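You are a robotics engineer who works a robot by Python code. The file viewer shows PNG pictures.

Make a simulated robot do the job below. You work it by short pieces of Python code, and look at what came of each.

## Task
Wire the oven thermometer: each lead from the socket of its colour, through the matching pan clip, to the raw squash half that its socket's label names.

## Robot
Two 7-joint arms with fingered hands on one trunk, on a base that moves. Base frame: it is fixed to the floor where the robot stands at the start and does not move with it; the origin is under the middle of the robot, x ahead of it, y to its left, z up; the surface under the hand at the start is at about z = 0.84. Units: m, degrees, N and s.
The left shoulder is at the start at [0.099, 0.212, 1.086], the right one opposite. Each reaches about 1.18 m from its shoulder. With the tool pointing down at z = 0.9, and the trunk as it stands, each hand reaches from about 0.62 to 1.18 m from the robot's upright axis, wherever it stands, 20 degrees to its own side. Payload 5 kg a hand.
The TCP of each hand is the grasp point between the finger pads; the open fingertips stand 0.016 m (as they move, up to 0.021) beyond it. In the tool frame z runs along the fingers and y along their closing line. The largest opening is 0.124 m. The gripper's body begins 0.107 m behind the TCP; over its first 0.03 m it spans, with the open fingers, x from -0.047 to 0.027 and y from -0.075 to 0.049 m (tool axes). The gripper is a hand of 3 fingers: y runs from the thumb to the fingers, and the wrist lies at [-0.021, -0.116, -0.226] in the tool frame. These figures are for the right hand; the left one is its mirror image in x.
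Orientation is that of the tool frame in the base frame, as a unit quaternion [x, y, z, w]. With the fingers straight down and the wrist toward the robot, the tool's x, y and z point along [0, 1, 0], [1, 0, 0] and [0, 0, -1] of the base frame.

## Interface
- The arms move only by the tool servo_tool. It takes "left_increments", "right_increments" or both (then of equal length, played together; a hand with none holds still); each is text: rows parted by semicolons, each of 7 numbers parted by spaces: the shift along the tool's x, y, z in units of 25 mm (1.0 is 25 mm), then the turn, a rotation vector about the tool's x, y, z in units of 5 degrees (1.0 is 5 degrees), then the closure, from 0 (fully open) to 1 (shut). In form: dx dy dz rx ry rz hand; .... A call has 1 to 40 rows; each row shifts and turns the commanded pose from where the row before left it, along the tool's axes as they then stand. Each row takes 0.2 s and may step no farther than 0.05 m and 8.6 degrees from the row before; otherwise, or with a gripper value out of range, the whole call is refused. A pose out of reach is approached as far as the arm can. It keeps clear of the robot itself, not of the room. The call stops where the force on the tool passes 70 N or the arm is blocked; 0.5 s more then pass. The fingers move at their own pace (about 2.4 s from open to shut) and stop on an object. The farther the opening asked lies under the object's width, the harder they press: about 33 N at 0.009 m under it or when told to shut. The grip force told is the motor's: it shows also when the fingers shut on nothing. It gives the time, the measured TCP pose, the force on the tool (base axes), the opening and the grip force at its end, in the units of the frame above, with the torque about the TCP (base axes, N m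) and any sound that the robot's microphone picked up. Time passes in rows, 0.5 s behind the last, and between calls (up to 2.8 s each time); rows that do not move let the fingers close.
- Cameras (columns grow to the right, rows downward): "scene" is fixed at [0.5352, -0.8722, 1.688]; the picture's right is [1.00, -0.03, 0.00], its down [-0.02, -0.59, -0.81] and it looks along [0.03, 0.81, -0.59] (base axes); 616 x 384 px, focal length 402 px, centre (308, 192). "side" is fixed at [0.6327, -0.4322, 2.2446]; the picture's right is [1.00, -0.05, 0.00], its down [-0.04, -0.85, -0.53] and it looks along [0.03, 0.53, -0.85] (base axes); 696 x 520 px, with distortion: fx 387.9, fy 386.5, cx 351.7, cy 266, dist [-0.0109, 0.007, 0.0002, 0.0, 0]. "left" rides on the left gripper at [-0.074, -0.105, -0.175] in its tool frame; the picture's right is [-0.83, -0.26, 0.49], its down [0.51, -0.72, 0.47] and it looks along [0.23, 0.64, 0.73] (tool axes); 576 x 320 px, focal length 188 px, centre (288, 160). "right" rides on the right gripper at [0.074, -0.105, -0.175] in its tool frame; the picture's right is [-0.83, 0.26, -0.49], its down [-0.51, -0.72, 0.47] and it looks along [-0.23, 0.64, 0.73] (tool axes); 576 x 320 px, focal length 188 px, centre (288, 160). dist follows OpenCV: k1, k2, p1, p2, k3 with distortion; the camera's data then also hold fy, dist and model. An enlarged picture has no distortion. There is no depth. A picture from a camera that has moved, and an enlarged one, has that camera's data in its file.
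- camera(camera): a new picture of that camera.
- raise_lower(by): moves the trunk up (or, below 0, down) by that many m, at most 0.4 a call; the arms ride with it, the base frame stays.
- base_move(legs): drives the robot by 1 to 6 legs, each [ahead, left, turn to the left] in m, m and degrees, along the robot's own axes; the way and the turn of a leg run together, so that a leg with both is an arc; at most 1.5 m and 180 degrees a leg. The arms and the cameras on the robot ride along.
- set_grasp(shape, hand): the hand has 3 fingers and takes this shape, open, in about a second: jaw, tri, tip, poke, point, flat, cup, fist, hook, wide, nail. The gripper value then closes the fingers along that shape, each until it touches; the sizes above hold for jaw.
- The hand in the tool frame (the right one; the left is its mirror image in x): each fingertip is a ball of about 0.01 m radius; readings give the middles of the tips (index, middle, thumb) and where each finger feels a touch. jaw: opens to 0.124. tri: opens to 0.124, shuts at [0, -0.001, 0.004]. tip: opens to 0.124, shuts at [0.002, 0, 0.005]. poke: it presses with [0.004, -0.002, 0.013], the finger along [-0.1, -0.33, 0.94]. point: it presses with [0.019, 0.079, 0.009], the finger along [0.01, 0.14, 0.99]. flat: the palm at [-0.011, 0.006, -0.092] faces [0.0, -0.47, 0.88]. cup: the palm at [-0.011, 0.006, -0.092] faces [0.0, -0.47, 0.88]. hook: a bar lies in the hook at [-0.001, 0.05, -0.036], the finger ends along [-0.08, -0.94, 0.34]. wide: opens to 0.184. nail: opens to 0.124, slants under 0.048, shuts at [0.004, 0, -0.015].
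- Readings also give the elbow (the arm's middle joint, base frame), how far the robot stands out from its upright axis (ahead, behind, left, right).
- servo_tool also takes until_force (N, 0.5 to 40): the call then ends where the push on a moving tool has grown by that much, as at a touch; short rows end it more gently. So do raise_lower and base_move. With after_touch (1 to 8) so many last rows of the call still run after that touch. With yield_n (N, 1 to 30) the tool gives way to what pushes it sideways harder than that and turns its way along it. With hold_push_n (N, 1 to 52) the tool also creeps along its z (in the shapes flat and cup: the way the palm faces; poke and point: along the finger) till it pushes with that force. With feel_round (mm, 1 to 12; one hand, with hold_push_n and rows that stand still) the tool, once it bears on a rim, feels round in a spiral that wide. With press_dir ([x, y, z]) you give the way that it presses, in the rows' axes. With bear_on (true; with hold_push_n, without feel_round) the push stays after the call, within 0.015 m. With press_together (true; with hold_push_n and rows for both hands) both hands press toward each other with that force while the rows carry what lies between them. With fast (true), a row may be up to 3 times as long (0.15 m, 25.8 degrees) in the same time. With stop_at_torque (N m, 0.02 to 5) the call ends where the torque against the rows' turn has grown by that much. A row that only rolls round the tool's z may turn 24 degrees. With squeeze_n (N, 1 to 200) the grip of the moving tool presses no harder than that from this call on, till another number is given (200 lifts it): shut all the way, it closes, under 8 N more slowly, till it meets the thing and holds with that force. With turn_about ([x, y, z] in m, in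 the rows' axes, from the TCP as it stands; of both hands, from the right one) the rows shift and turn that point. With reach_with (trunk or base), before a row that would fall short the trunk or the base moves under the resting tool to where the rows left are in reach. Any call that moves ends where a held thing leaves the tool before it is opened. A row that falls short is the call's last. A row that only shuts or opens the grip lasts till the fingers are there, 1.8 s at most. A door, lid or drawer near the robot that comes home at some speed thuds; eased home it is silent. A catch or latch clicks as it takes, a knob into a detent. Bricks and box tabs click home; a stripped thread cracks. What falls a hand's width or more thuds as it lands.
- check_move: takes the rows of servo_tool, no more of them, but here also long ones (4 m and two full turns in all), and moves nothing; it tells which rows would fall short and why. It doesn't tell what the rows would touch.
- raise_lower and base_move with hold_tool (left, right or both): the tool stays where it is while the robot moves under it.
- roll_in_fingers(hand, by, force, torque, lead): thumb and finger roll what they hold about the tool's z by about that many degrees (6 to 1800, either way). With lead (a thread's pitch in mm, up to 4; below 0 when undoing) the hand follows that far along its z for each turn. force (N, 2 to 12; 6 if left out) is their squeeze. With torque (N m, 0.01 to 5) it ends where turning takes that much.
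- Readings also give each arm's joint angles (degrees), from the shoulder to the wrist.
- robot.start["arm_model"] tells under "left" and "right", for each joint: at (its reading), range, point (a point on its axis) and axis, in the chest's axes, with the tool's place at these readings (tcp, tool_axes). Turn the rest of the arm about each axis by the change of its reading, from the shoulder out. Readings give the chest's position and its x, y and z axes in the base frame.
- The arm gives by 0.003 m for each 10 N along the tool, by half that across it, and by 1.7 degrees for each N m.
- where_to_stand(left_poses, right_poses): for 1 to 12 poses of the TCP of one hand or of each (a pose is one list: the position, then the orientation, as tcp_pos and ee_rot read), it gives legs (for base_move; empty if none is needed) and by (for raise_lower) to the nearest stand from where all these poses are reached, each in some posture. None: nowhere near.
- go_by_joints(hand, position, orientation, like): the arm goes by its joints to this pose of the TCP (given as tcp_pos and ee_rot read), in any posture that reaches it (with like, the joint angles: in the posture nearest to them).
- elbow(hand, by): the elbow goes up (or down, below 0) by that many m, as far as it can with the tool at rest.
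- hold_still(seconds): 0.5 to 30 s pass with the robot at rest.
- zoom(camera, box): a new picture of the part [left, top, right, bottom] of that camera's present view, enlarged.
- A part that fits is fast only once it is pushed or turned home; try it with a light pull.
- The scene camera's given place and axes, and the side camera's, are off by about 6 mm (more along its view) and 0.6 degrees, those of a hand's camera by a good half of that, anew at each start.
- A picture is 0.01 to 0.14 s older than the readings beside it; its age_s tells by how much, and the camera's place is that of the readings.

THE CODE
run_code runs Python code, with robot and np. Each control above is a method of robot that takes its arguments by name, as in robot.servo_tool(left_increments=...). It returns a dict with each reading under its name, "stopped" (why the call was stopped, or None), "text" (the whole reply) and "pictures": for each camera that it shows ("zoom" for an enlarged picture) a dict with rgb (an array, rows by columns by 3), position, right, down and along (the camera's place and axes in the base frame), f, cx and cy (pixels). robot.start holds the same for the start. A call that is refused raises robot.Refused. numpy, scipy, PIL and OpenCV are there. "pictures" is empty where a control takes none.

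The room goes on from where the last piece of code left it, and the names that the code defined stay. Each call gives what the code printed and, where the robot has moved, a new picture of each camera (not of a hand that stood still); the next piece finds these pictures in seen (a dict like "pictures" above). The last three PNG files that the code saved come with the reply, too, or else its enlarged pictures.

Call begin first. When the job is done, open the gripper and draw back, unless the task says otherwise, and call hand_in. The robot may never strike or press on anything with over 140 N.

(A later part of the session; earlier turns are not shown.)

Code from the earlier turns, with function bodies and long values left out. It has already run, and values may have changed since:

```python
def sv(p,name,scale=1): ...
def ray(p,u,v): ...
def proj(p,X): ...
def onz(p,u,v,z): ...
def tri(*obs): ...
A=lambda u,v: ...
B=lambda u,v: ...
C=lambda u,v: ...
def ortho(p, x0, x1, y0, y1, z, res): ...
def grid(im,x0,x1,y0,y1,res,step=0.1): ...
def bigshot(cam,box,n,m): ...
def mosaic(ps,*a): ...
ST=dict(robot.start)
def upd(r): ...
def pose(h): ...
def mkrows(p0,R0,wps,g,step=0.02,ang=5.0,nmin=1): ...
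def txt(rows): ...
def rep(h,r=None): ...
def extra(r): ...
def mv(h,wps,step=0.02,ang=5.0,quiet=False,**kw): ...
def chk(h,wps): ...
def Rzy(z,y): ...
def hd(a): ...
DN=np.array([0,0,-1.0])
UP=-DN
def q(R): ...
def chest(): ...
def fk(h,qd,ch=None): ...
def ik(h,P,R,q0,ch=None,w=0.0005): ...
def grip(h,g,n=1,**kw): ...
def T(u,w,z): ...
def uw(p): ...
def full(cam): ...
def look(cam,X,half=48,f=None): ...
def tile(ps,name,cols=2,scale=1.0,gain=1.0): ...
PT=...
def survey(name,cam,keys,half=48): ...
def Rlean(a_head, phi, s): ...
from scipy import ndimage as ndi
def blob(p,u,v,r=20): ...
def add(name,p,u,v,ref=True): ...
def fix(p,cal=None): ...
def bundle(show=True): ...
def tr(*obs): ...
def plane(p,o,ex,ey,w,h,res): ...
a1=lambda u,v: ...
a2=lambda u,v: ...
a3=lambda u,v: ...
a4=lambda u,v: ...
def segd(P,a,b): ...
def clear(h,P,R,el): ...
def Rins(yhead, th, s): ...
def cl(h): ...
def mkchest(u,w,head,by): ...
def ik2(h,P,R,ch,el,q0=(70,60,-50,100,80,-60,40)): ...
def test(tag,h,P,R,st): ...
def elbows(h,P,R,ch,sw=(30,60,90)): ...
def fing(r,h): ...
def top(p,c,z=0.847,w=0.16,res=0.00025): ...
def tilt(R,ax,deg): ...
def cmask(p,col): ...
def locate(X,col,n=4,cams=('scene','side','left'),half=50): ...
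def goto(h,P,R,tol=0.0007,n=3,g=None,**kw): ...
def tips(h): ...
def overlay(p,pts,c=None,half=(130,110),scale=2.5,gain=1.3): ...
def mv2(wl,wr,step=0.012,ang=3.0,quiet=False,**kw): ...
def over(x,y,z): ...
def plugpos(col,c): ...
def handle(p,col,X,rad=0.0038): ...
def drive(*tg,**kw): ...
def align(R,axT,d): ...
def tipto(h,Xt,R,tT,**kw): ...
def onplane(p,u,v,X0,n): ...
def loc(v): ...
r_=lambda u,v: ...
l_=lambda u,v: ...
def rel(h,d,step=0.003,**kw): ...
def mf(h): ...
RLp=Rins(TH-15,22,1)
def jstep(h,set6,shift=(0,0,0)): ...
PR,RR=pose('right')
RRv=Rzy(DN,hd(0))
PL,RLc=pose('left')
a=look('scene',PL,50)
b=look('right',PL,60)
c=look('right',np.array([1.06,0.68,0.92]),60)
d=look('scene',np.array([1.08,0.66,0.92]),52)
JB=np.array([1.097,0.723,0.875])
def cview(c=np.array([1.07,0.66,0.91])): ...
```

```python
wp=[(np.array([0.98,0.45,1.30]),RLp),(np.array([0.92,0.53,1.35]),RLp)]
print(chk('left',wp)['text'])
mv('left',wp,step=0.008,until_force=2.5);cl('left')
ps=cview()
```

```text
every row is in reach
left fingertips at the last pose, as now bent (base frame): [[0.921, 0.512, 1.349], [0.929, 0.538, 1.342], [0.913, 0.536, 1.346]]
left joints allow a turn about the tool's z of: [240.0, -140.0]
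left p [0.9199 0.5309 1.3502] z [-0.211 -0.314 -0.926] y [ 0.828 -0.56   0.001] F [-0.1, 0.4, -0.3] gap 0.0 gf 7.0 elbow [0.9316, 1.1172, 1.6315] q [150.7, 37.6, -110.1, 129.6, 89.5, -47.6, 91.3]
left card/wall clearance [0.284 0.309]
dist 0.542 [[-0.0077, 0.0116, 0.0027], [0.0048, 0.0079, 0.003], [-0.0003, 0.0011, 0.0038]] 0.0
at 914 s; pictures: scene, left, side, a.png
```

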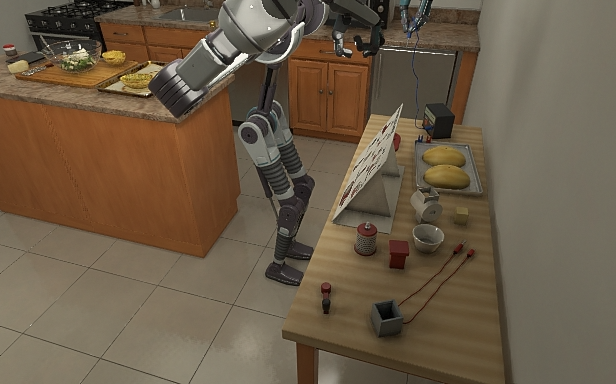

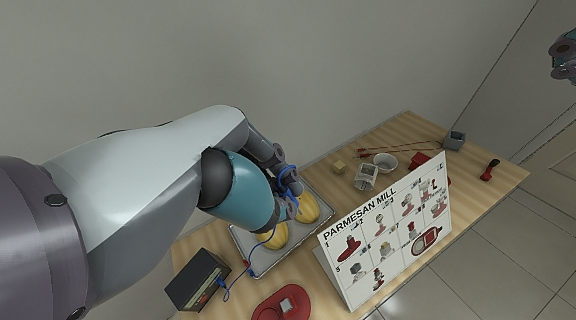

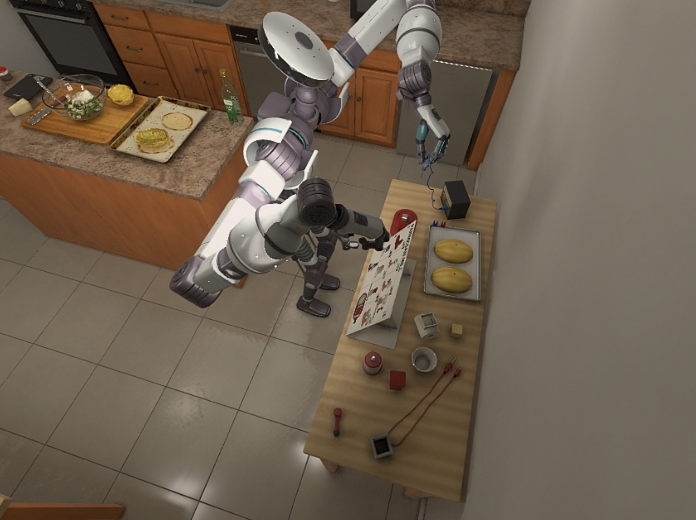

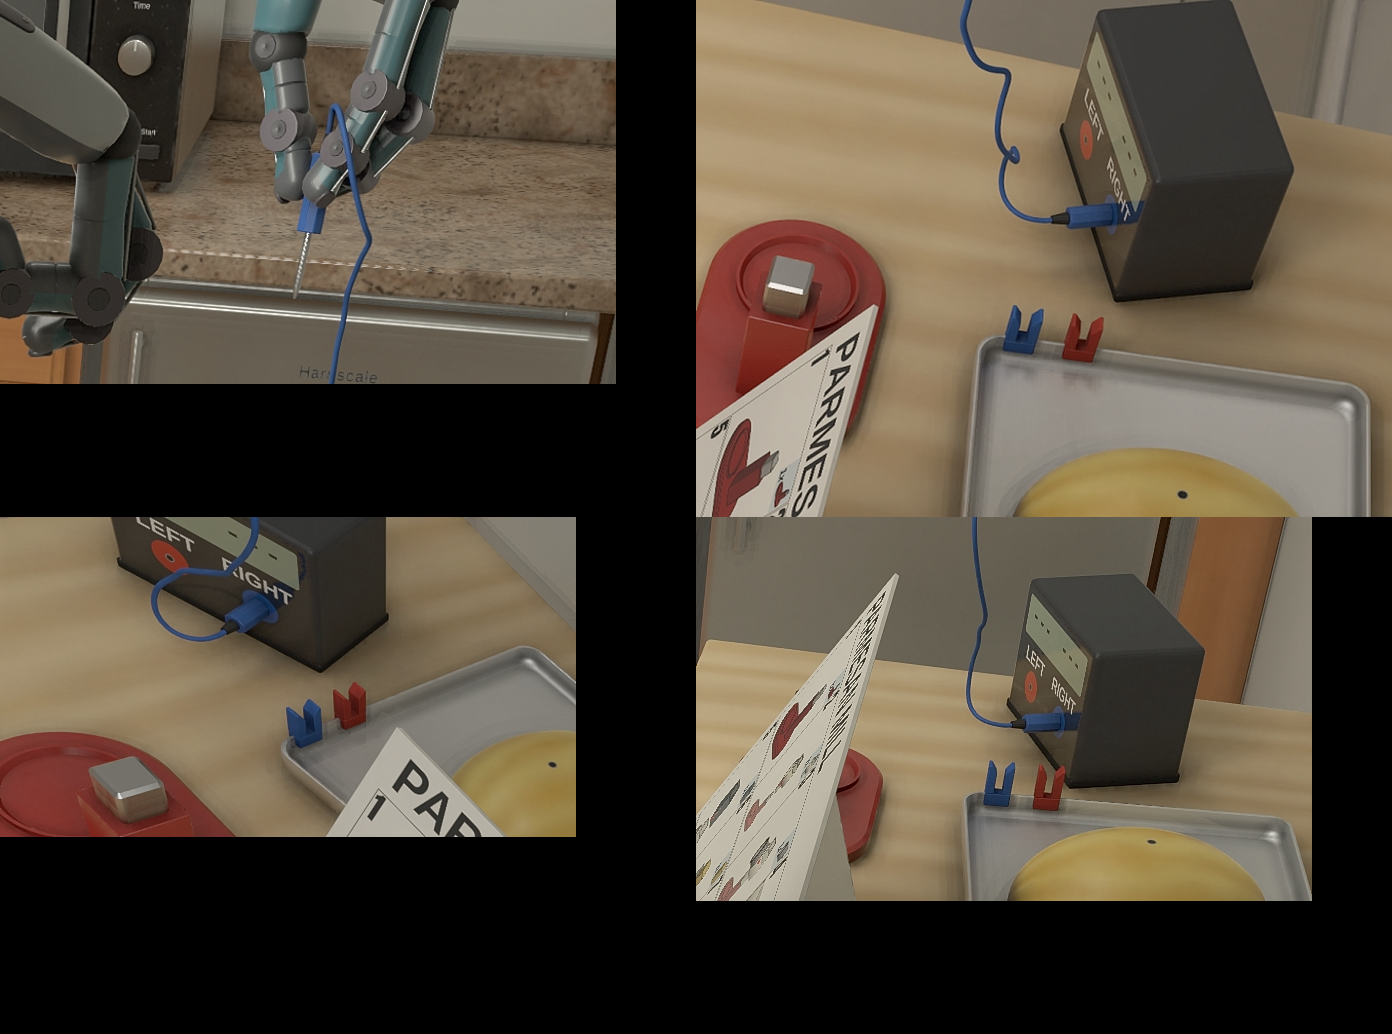

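```python
wp=[(np.array([0.90,0.47,1.355]),RLp)]
print(chk('left',wp)['text'])
mv('left',wp,step=0.005,until_force=2.0);cl('left');print(mf('left'))
ps=cview()
```

```text
every row is in reach
left fingertips at the last pose, as now bent (base frame): [[0.902, 0.45, 1.354], [0.91, 0.477, 1.347], [0.894, 0.475, 1.351]]
left joints allow a turn about the tool's z of: [240.0, -130.0]
left p [0.9009 0.4685 1.3543] z [-0.21  -0.312 -0.927] y [ 0.829 -0.559  0.   ] F [0.2, -0.3, -0.5] gap 0.0 gf 7.2 elbow [0.9386, 1.0475, 1.6506] q [149.8, 29.1, -108.1, 125.2, 88.6, -47.7, 96.6]
left card/wall clearance [0.279 0.307]
[-0.11  0.5  -0.59]
dist 0.577 [[-0.0083, 0.0112, 0.0033], [0.0052, 0.0077, 0.0037], [-0.0008, 0.0014, 0.0044]] 0.0
at 918 s; pictures: scene, left, side, a.png
```

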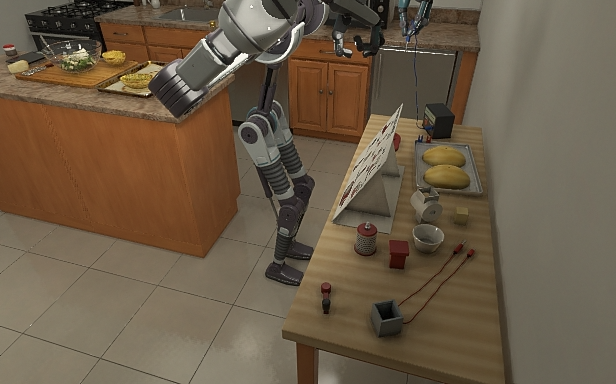

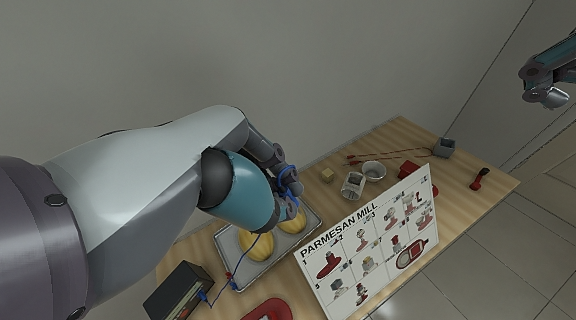

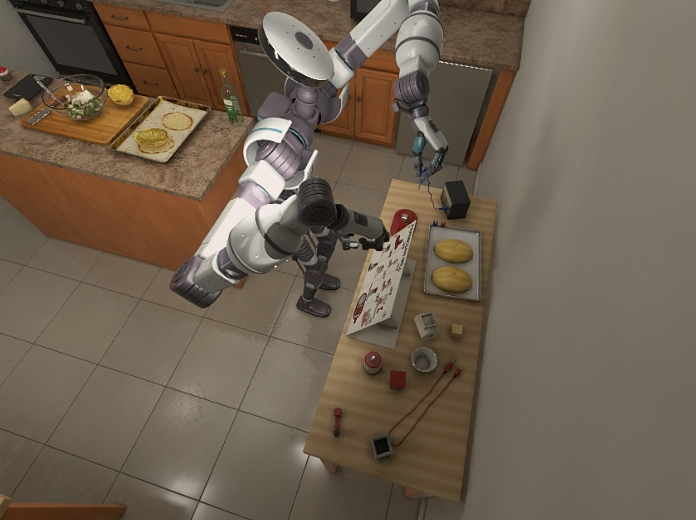

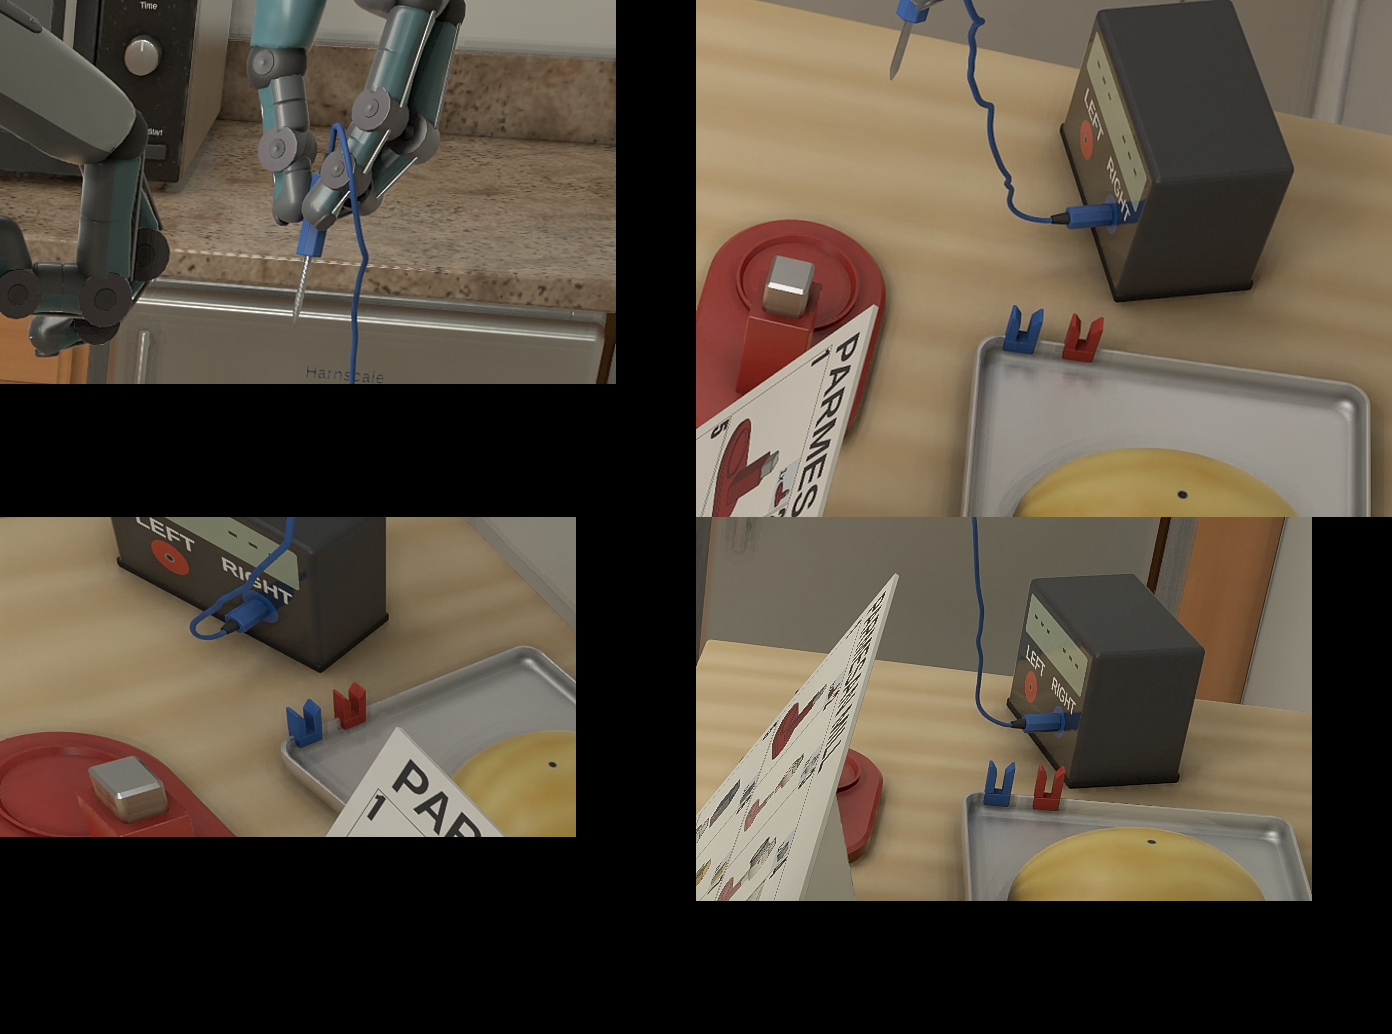

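```python
def sph(r,az,el,c=None):
    c=JB if c is None else c
    return c+r*(hd(az)*np.cos(np.radians(el))+UP*np.sin(np.radians(el)))
wp=[(sph(0.578,az,el),RLp) for az,el in[(243,52),(250,46),(255,39),(258,32)]]
print(np.round([w[0] for w in wp],3))
print(chk('left',wp)['text'])
mv('left',wp,step=0.006,until_force=2.0);cl('left');print(mf('left'))
ps=cview()
```

```text
[[0.935 0.406 1.33 ]
 [0.96  0.346 1.291]
 [0.981 0.289 1.239]
 [0.995 0.244 1.181]]
every row is in reach
left fingertips at the last pose, as now bent (base frame): [[0.999, 0.227, 1.181], [1.007, 0.253, 1.174], [0.991, 0.251, 1.178]]
left joints allow a turn about the tool's z of: [30.0, -140.0]
left joints allow a turn about the tool's z of: [30.0, -130.0]
left p [0.9968 0.2437 1.1803] z [-0.203 -0.31  -0.929] y [ 0.834 -0.551  0.001] F [0.8, 0.6, -0.6] gap 0.0 gf 6.8 elbow [0.9866, 0.8069, 1.5426] q [128.6, 3.0, -115.4, 93.9, 73.9, -39.4, 99.2]
left card/wall clearance [0.168 0.143]
[-0.03  0.56 -0.5 ]
dist 0.577 [[-0.0081, 0.0095, 0.0043], [0.0051, 0.007, 0.0036], [0.0001, 0.0012, 0.0047]] 0.0
at 932 s; pictures: scene, left, side, a.png
```

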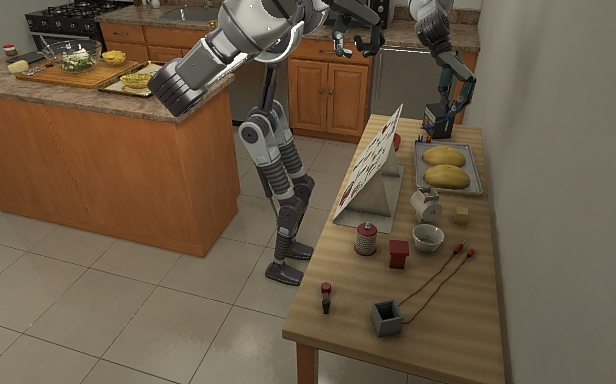

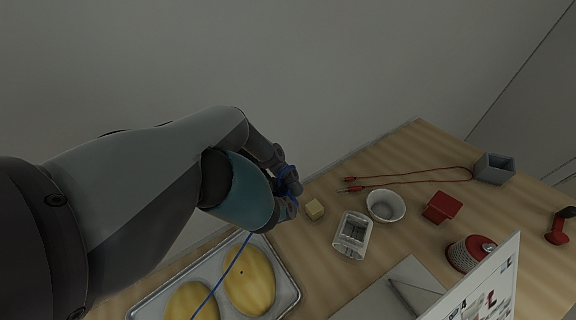

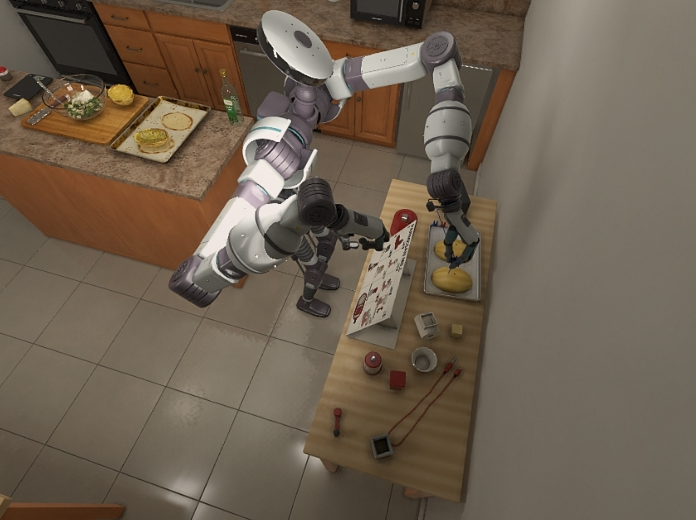

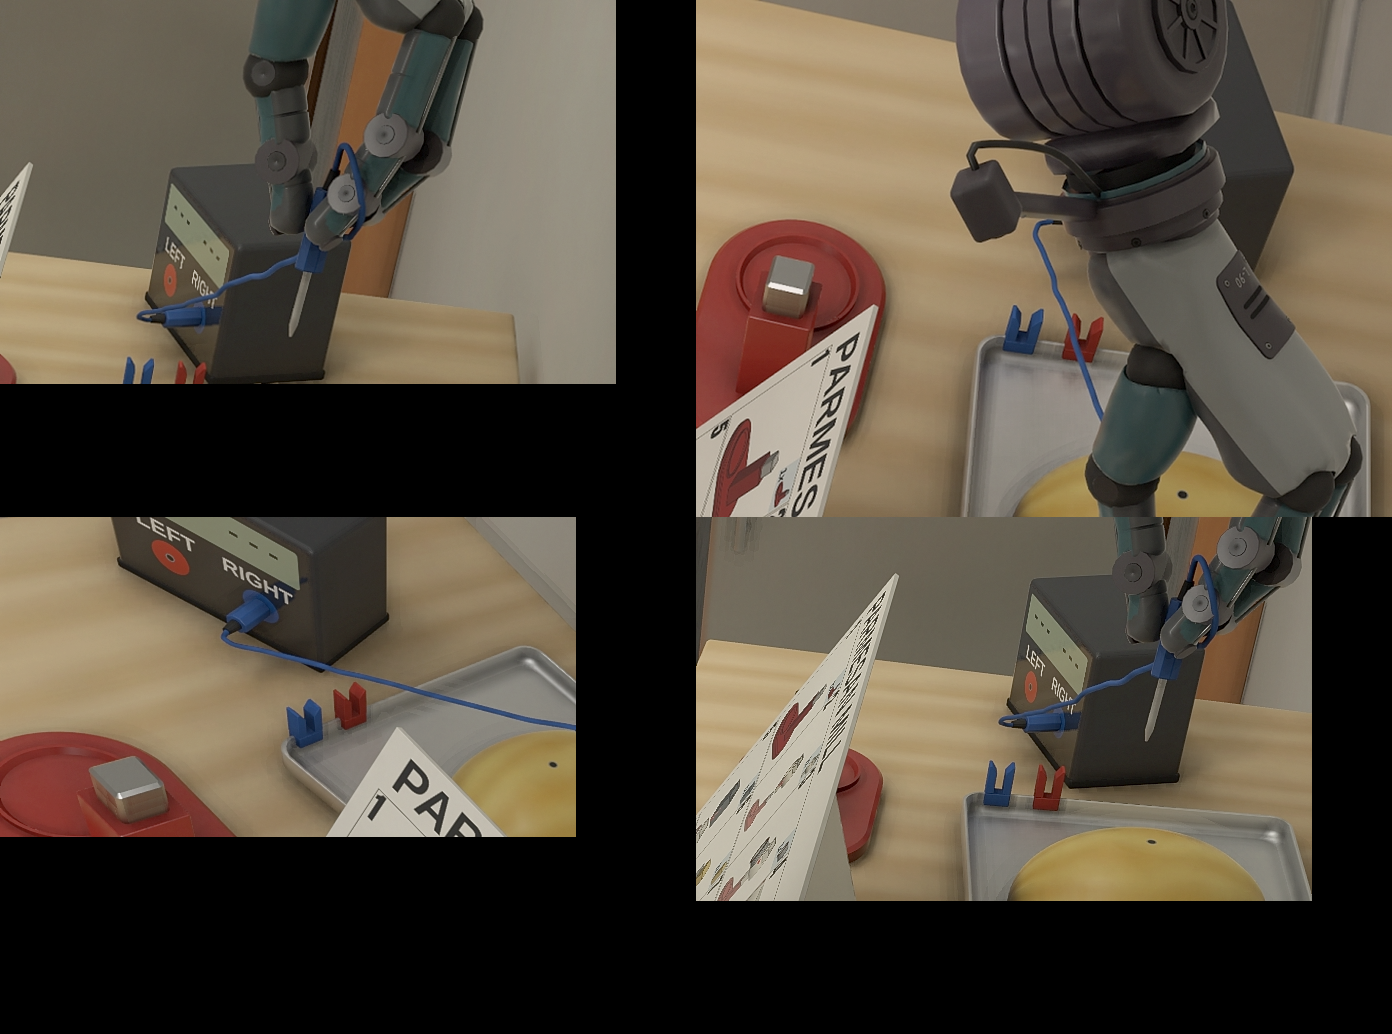

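```python
CH=77.0;CA=hd(CH);CN=hd(CH-90)   # along slot (to the left), across (toward the wall)
def cord3d(ps,col,c,ss=(0.05,0.03,0.015,0,-0.015,-0.03,-0.06),zr=(0.842,0.97),xr=0.06,ex=None):
    Ds=[]
    for p in ps:
        m=cmask(p,col);pf=fix(p);k=p['f']/((c-pf['position'])@pf['along'])
        d=ndi.distance_transform_edt(m)
        thick=ndi.distance_transform_edt(~(d>0.0028*k))<0.0045*k
        m2=m&~thick
        sd=ndi.distance_transform_edt(~m2)-ndi.distance_transform_edt(m2)
        Ds.append((pf,ndi.gaussian_filter(sd,0.7)/k+0.002))
    out=[]
    for s in ss:
        a,z=np.meshgrid(np.arange(-xr,xr,0.0005),np.arange(zr[0],zr[1],0.0005))
        X=np.array([c[0],c[1],0])+s*CA+a[...,None]*CN+z[...,None]*UP
        cost=0
        for pf,D in Ds:
            d=X-pf['position'];zz=d@pf['along'];u=pf['cx']+pf['f']*(d@pf['right'])/zz;v=pf['cy']+pf['f']*(d@pf['down'])/zz
            cost=cost+ndi.map_coordinates(D,[v,u],order=1,cval=0.02)**2
        i=np.unravel_index(np.argmin(cost),cost.shape);out.append(X[i])
        print('s %+.3f across %+.1f mm z %.4f cost %.1f'%(s,a[i]*1000,z[i],1000*np.sqrt(cost[i]/len(Ds))))
    return out
mv('left',[(sph(0.568,258,31),RLp)],step=0.004);print(mf('left'))
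ps=cview();o=cord3d(ps[1:],'b',PT['cB'])
```

```text
left joints allow a turn about the tool's z of: [30.0, -140.0]
left p [0.9947 0.2491 1.1672] z [-0.206 -0.312 -0.928] y [ 0.829 -0.559  0.004] F [0.2, -0.3, -0.7] gap 0.0 gf 6.8 elbow [0.9919, 0.8098, 1.5332] q [127.6, 3.4, -115.8, 94.6, 72.0, -39.0, 100.1]
[ 0.18  0.33 -0.2 ]
dist 0.566 [[-0.008, 0.01, 0.0032], [0.0062, 0.0066, 0.0029], [-0.0009, 0.0008, 0.0039]] 0.0
s +0.050 across -6.5 mm z 0.8910 cost 1.3
s +0.030 across -2.0 mm z 0.8995 cost 1.0
s +0.015 across +0.5 mm z 0.9065 cost 0.8
s +0.000 across +3.0 mm z 0.9140 cost 0.7
s -0.015 across +2.5 mm z 0.9220 cost 0.8
s -0.030 across +3.5 mm z 0.9300 cost 1.0
s -0.060 across +3.0 mm z 0.9485 cost 4.5
at 935 s; pictures: scene, left, side, a.png
```

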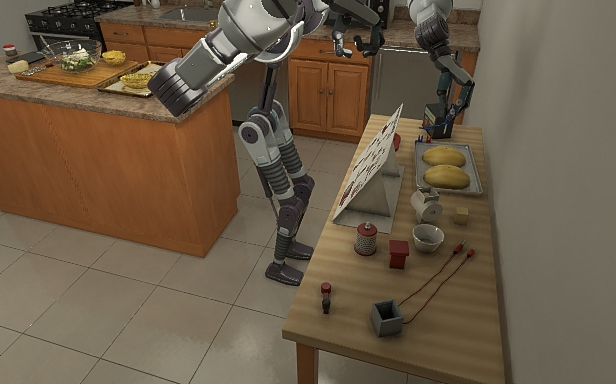

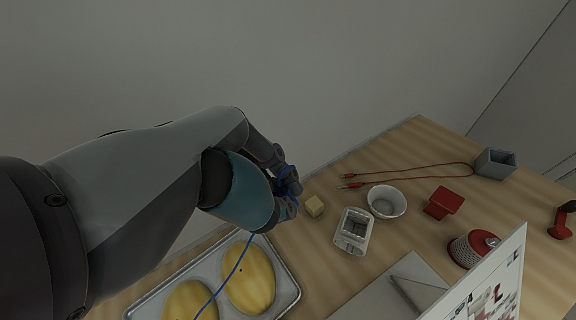

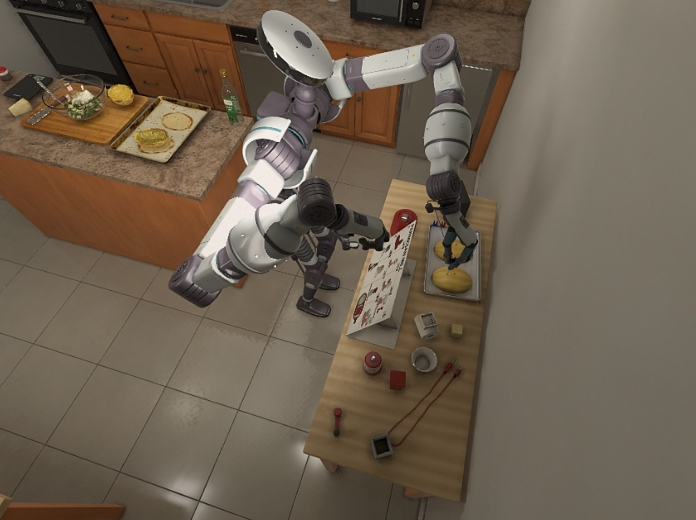

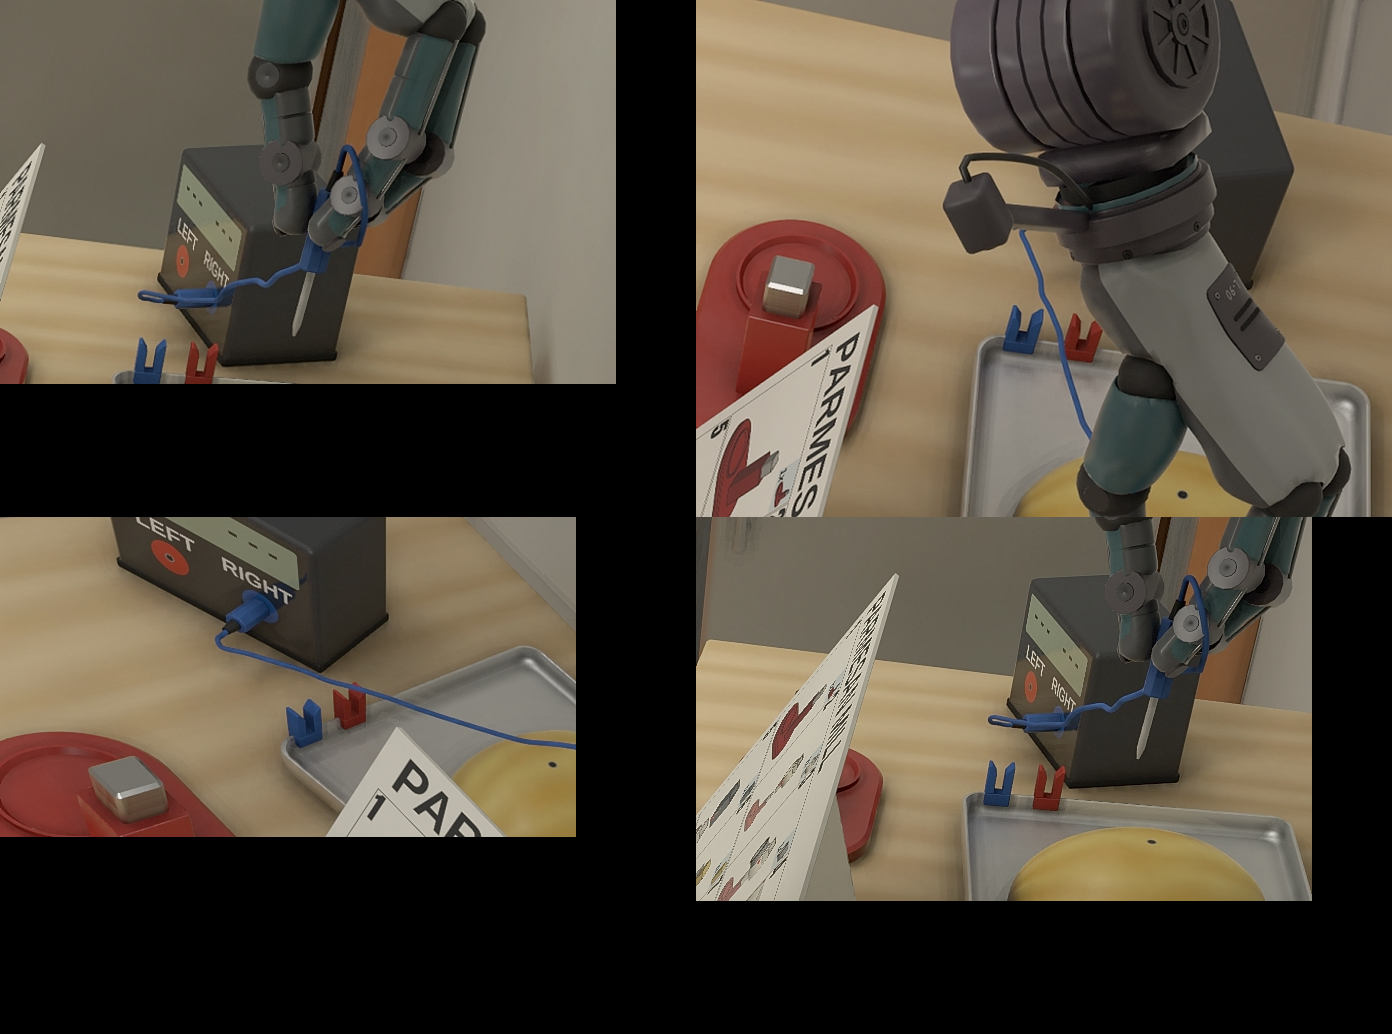

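```python
wp=[(sph(0.560,257.5,26),RLp),(sph(0.555,257,21),RLp)]
print(np.round([w[0] for w in wp],3))
mv('left',wp,step=0.005,until_force=2.0);cl('left');print(mf('left'))
ps=cview();o=cord3d(ps[1:],'b',PT['cB'])
```

```text
[[0.988 0.232 1.12 ]
 [0.98  0.218 1.074]]
left joints allow a turn about the tool's z of: [140.0, -120.0]
left p [0.9824 0.219  1.0741] z [-0.213 -0.309 -0.927] y [ 0.83  -0.558 -0.005] F [-0.3, -0.4, -1.7] gap 0.0 gf 6.7 elbow [1.0051, 0.773, 1.4539] q [116.9, -0.4, -115.1, 90.3, 61.1, -41.0, 104.6]
left card/wall clearance [0.097 0.148]
[ 0.06  0.03 -0.54]
dist 0.554 [[-0.0083, 0.0114, 0.0039], [0.0052, 0.0077, 0.0034], [-0.0009, 0.0008, 0.004]] 0.0
s +0.050 across -60.0 mm z 0.9295 cost 114.6
s +0.030 across -60.0 mm z 0.9465 cost 114.7
s +0.015 across -60.0 mm z 0.9590 cost 115.5
s +0.000 across -60.0 mm z 0.9695 cost 116.8
s -0.015 across -60.0 mm z 0.9695 cost 119.2
s -0.030 across -60.0 mm z 0.9695 cost 122.3
s -0.060 across -60.0 mm z 0.9695 cost 129.9
at 940 s; pictures: scene, left, side, a.png
```

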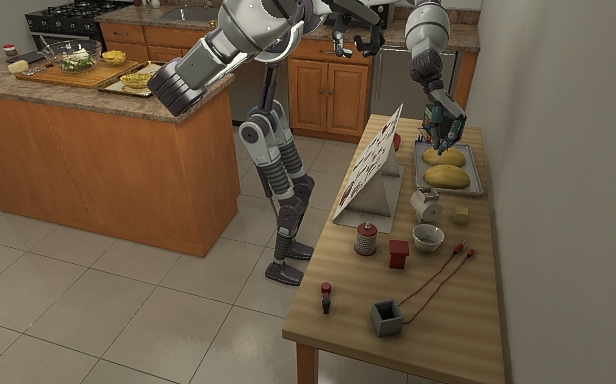

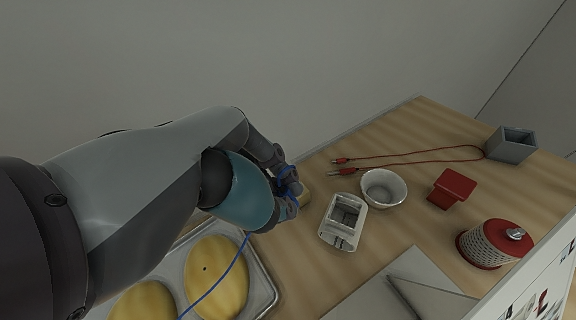

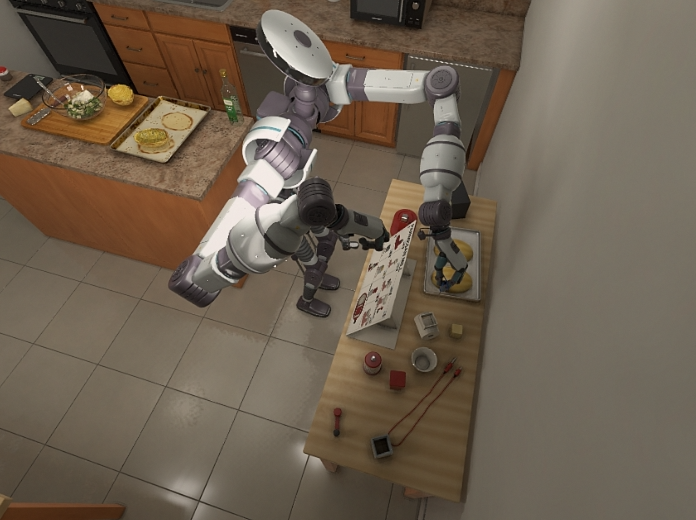

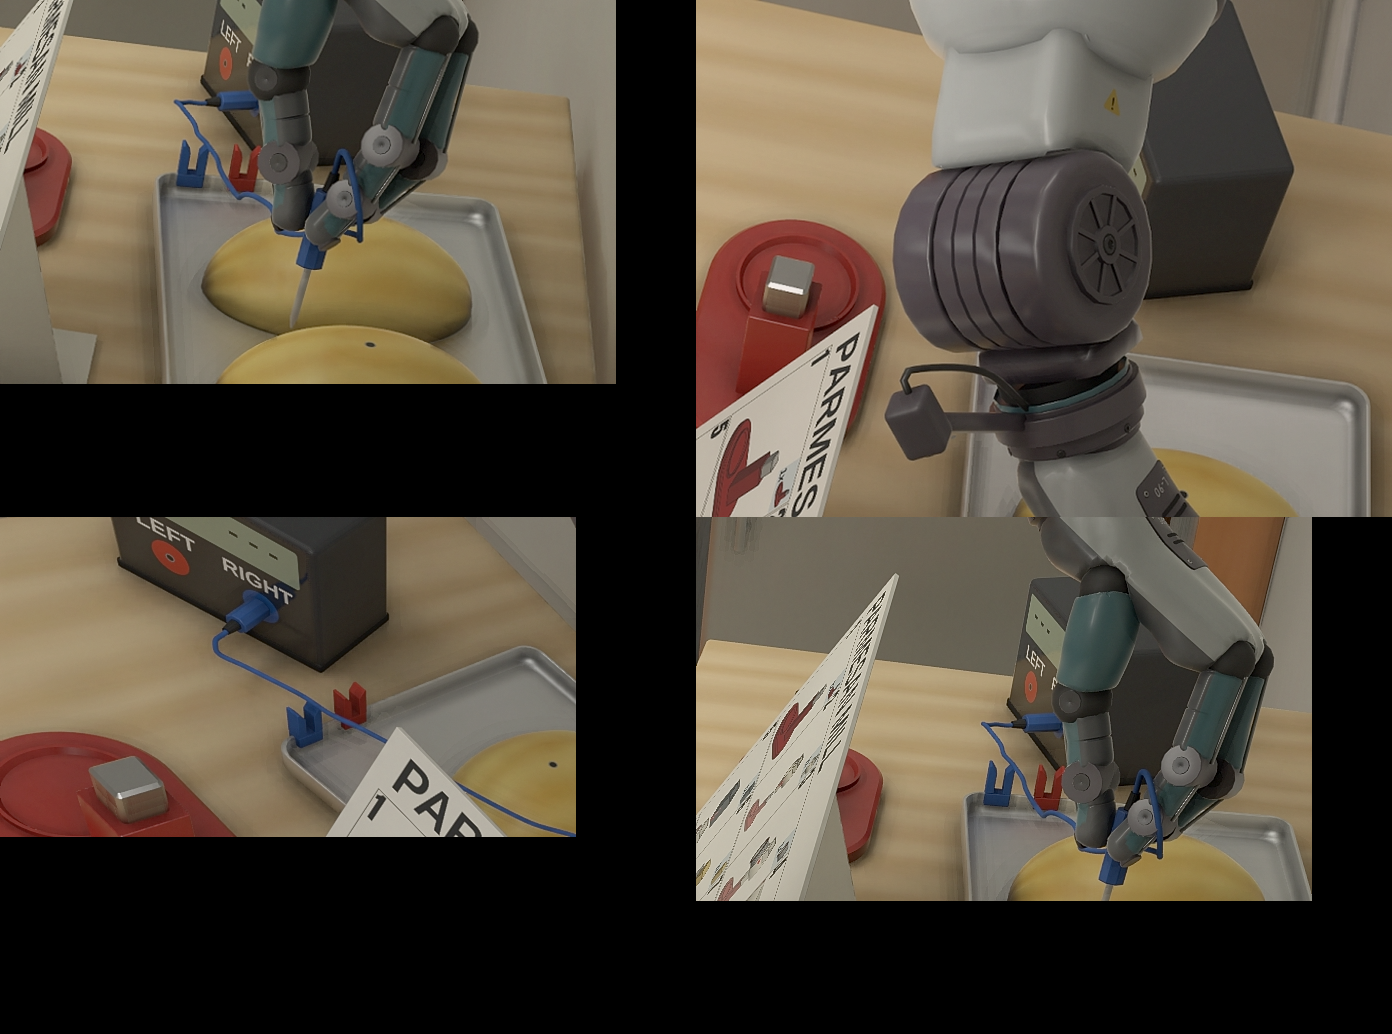

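```python
def clipview(c,col,name='a.png'):
    a=look('scene',c+[0,0,0.005],26);b=look('right',c+[0,0,0.005],26)
    o=cord3d([a,b],col,c,ss=(0.04,0.02,0.012,0,-0.012,-0.02,-0.04),xr=0.03)
    tile([a,b],name,2,1.2,1.4);return a,b
a,b=clipview(PT['cB'],'b')
```

```text
s +0.040 across +8.0 mm z 0.8675 cost 0.7
s +0.020 across +6.5 mm z 0.8770 cost 0.7
s +0.012 across +27.5 mm z 0.8505 cost 0.6
s +0.000 across +24.5 mm z 0.8585 cost 0.6
s -0.012 across +21.0 mm z 0.8680 cost 0.6
s -0.020 across +18.5 mm z 0.8745 cost 0.7
s -0.040 across +15.0 mm z 0.8870 cost 0.6
at 940 s; pictures: a.png
```

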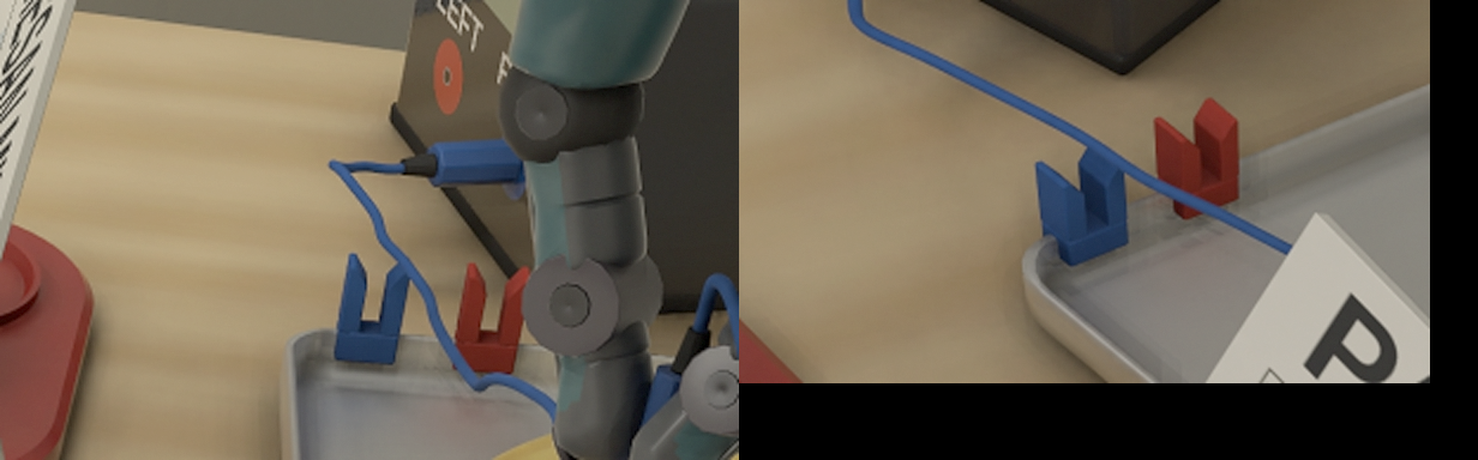

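```python
wp=[(sph(0.548,257,17),RLp)]
print(np.round([w[0] for w in wp],3))
mv('left',wp,step=0.004,until_force=2.0);cl('left');print(mf('left'))
a,b=clipview(PT['cB'],'b')
```

```text
[[0.979 0.212 1.035]]
left joints allow a turn about the tool's z of: [140.0, -110.0]
left p [0.9779 0.212  1.0362] z [-0.213 -0.309 -0.927] y [ 0.83  -0.558 -0.005] F [-0.8, -0.9, 0.7] gap 0.0 gf 7.0 elbow [1.012, 0.7624, 1.411] q [111.9, -0.9, -114.0, 88.7, 56.4, -42.5, 104.9]
left card/wall clearance [0.072 0.15 ]
[-0.17  0.19 -0.44]
s +0.040 across +2.5 mm z 0.8680 cost 0.7
s +0.020 across +0.5 mm z 0.8770 cost 0.7
s +0.012 across +0.5 mm z 0.8790 cost 0.7
s +0.000 across +17.5 mm z 0.8555 cost 0.6
s -0.012 across +16.0 mm z 0.8610 cost 0.5
s -0.020 across +15.0 mm z 0.8655 cost 0.6
s -0.040 across +12.5 mm z 0.8755 cost 0.6
at 944 s; pictures: scene, left, side, a.png
```

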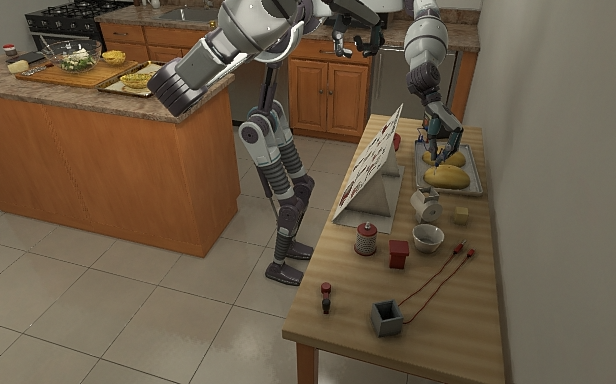

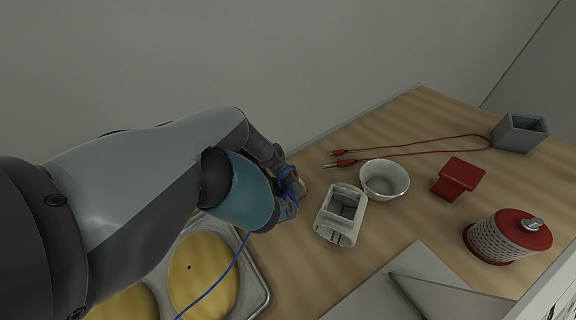

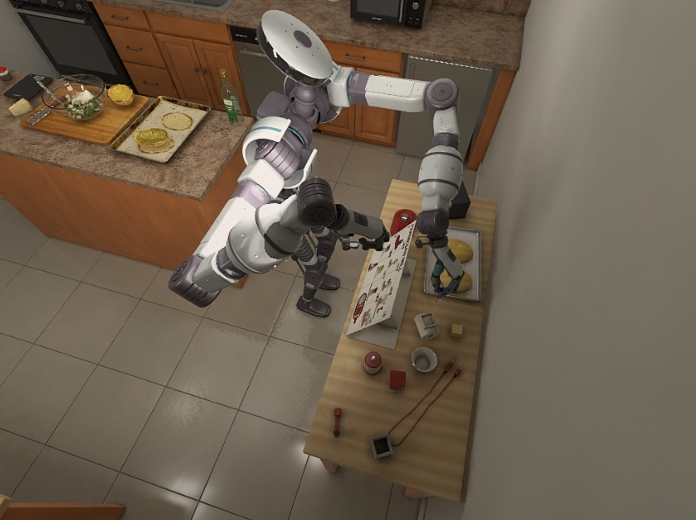

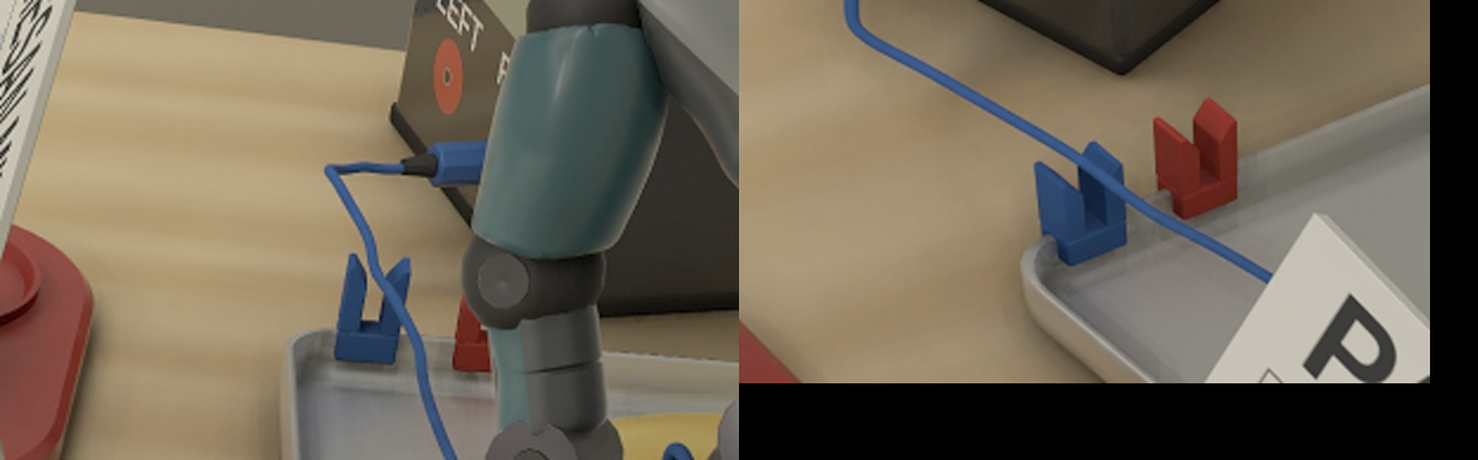

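```python
wp=[(sph(0.535,258.5,14),RLp)]
print(np.round([w[0] for w in wp],3))
mv('left',wp,step=0.004,until_force=2.5);cl('left');print(mf('left'))
a,b=clipview(PT['cB'],'b')
```

```text
[[0.994 0.214 1.004]]
left joints allow a turn about the tool's z of: [140.0, -110.0]
left p [0.9956 0.2169 1.0043] z [-0.203 -0.316 -0.927] y [ 0.834 -0.552  0.006] F [-0.2, -0.6, -0.7] gap 0.0 gf 6.9 elbow [1.016, 0.7695, 1.378] q [108.6, -0.3, -114.7, 86.7, 52.6, -41.4, 105.3]
left card/wall clearance [0.061 0.136]
[ 0.05 -0.01 -0.25]
s +0.040 across +1.0 mm z 0.8660 cost 0.7
s +0.020 across +1.0 mm z 0.8715 cost 0.7
s +0.012 across +0.0 mm z 0.8755 cost 0.9
s +0.000 across +17.0 mm z 0.8480 cost 0.9
s -0.012 across +14.0 mm z 0.8560 cost 0.5
s -0.020 across +15.0 mm z 0.8570 cost 0.5
s -0.040 across +15.5 mm z 0.8620 cost 0.5
at 947 s; pictures: scene, left, side, a.png
```

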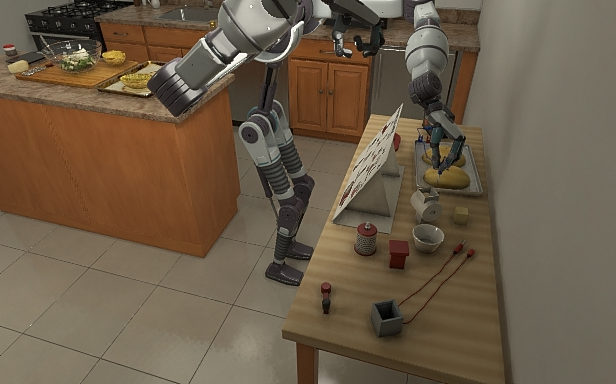

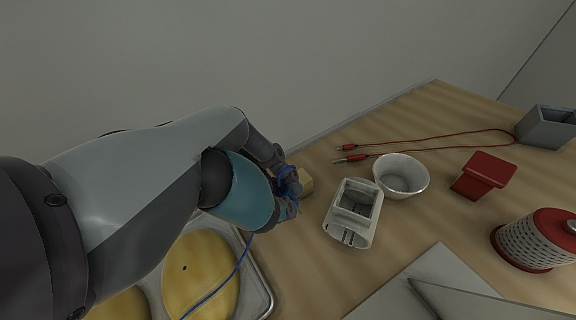

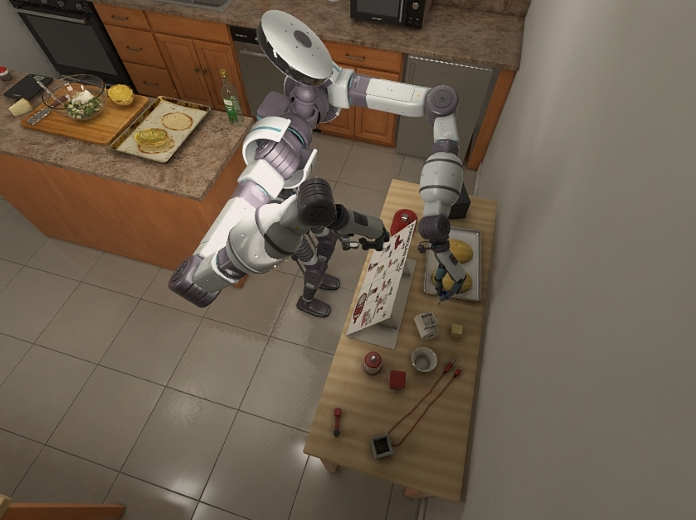

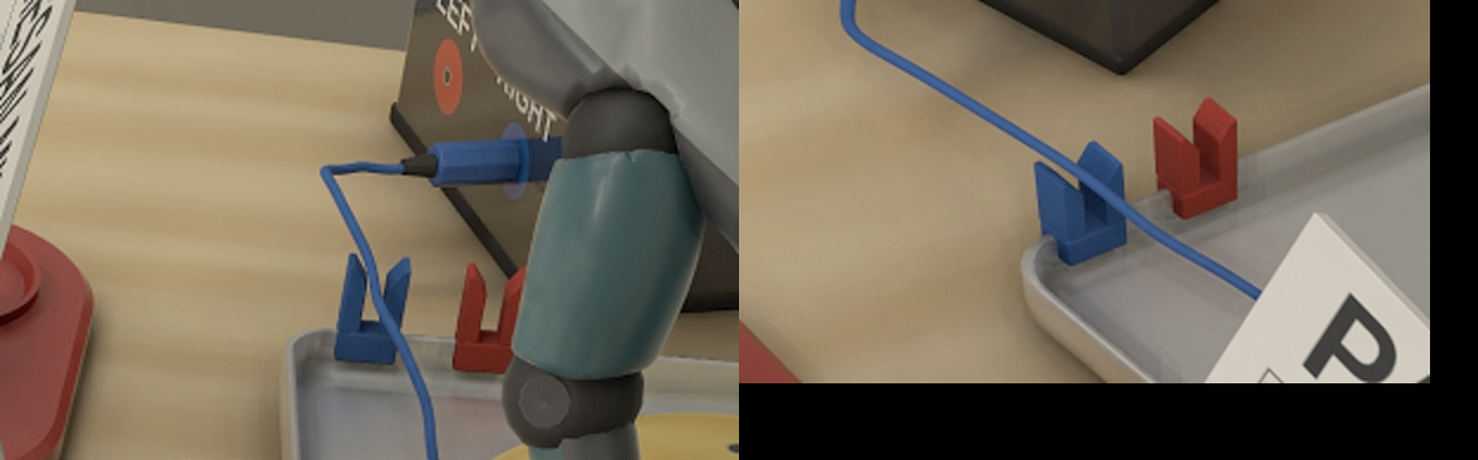

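```python
mv('left',[(np.array([1.005,0.26,1.0]),RLp)],step=0.004,until_force=2.5);cl('left');print(mf('left'))
a,b=clipview(PT['cB'],'b','b.png')
ps=cview(np.array([1.06,0.5,0.9]))
```

```text
left joints allow a turn about the tool's z of: [170.0, -130.0]
left p [1.0043 0.2577 0.9998] z [-0.207 -0.31  -0.928] y [ 0.829 -0.559  0.002] F [-0.3, 0.0, -1.6] gap 0.0 gf 6.7 elbow [1.0318, 0.806, 1.3857] q [108.9, 4.5, -115.5, 91.8, 50.4, -41.1, 105.8]
left card/wall clearance [0.056 0.141]
[ 0.22 -0.01 -0.09]
s +0.040 across -5.0 mm z 0.8720 cost 0.7
s +0.020 across -3.5 mm z 0.8750 cost 0.7
s +0.012 across -4.5 mm z 0.8785 cost 0.9
s +0.000 across -10.0 mm z 0.8910 cost 1.9
s -0.012 across +10.0 mm z 0.8505 cost 1.1
s -0.020 across +9.0 mm z 0.8545 cost 0.9
s -0.040 across +7.5 mm z 0.8605 cost 0.5
dist 0.491 [[-0.0077, 0.0109, 0.0034], [0.0054, 0.0066, 0.0032], [0.0003, 0.001, 0.0039]] 0.0
at 951 s; pictures: scene, left, side, b.png, a.png
```

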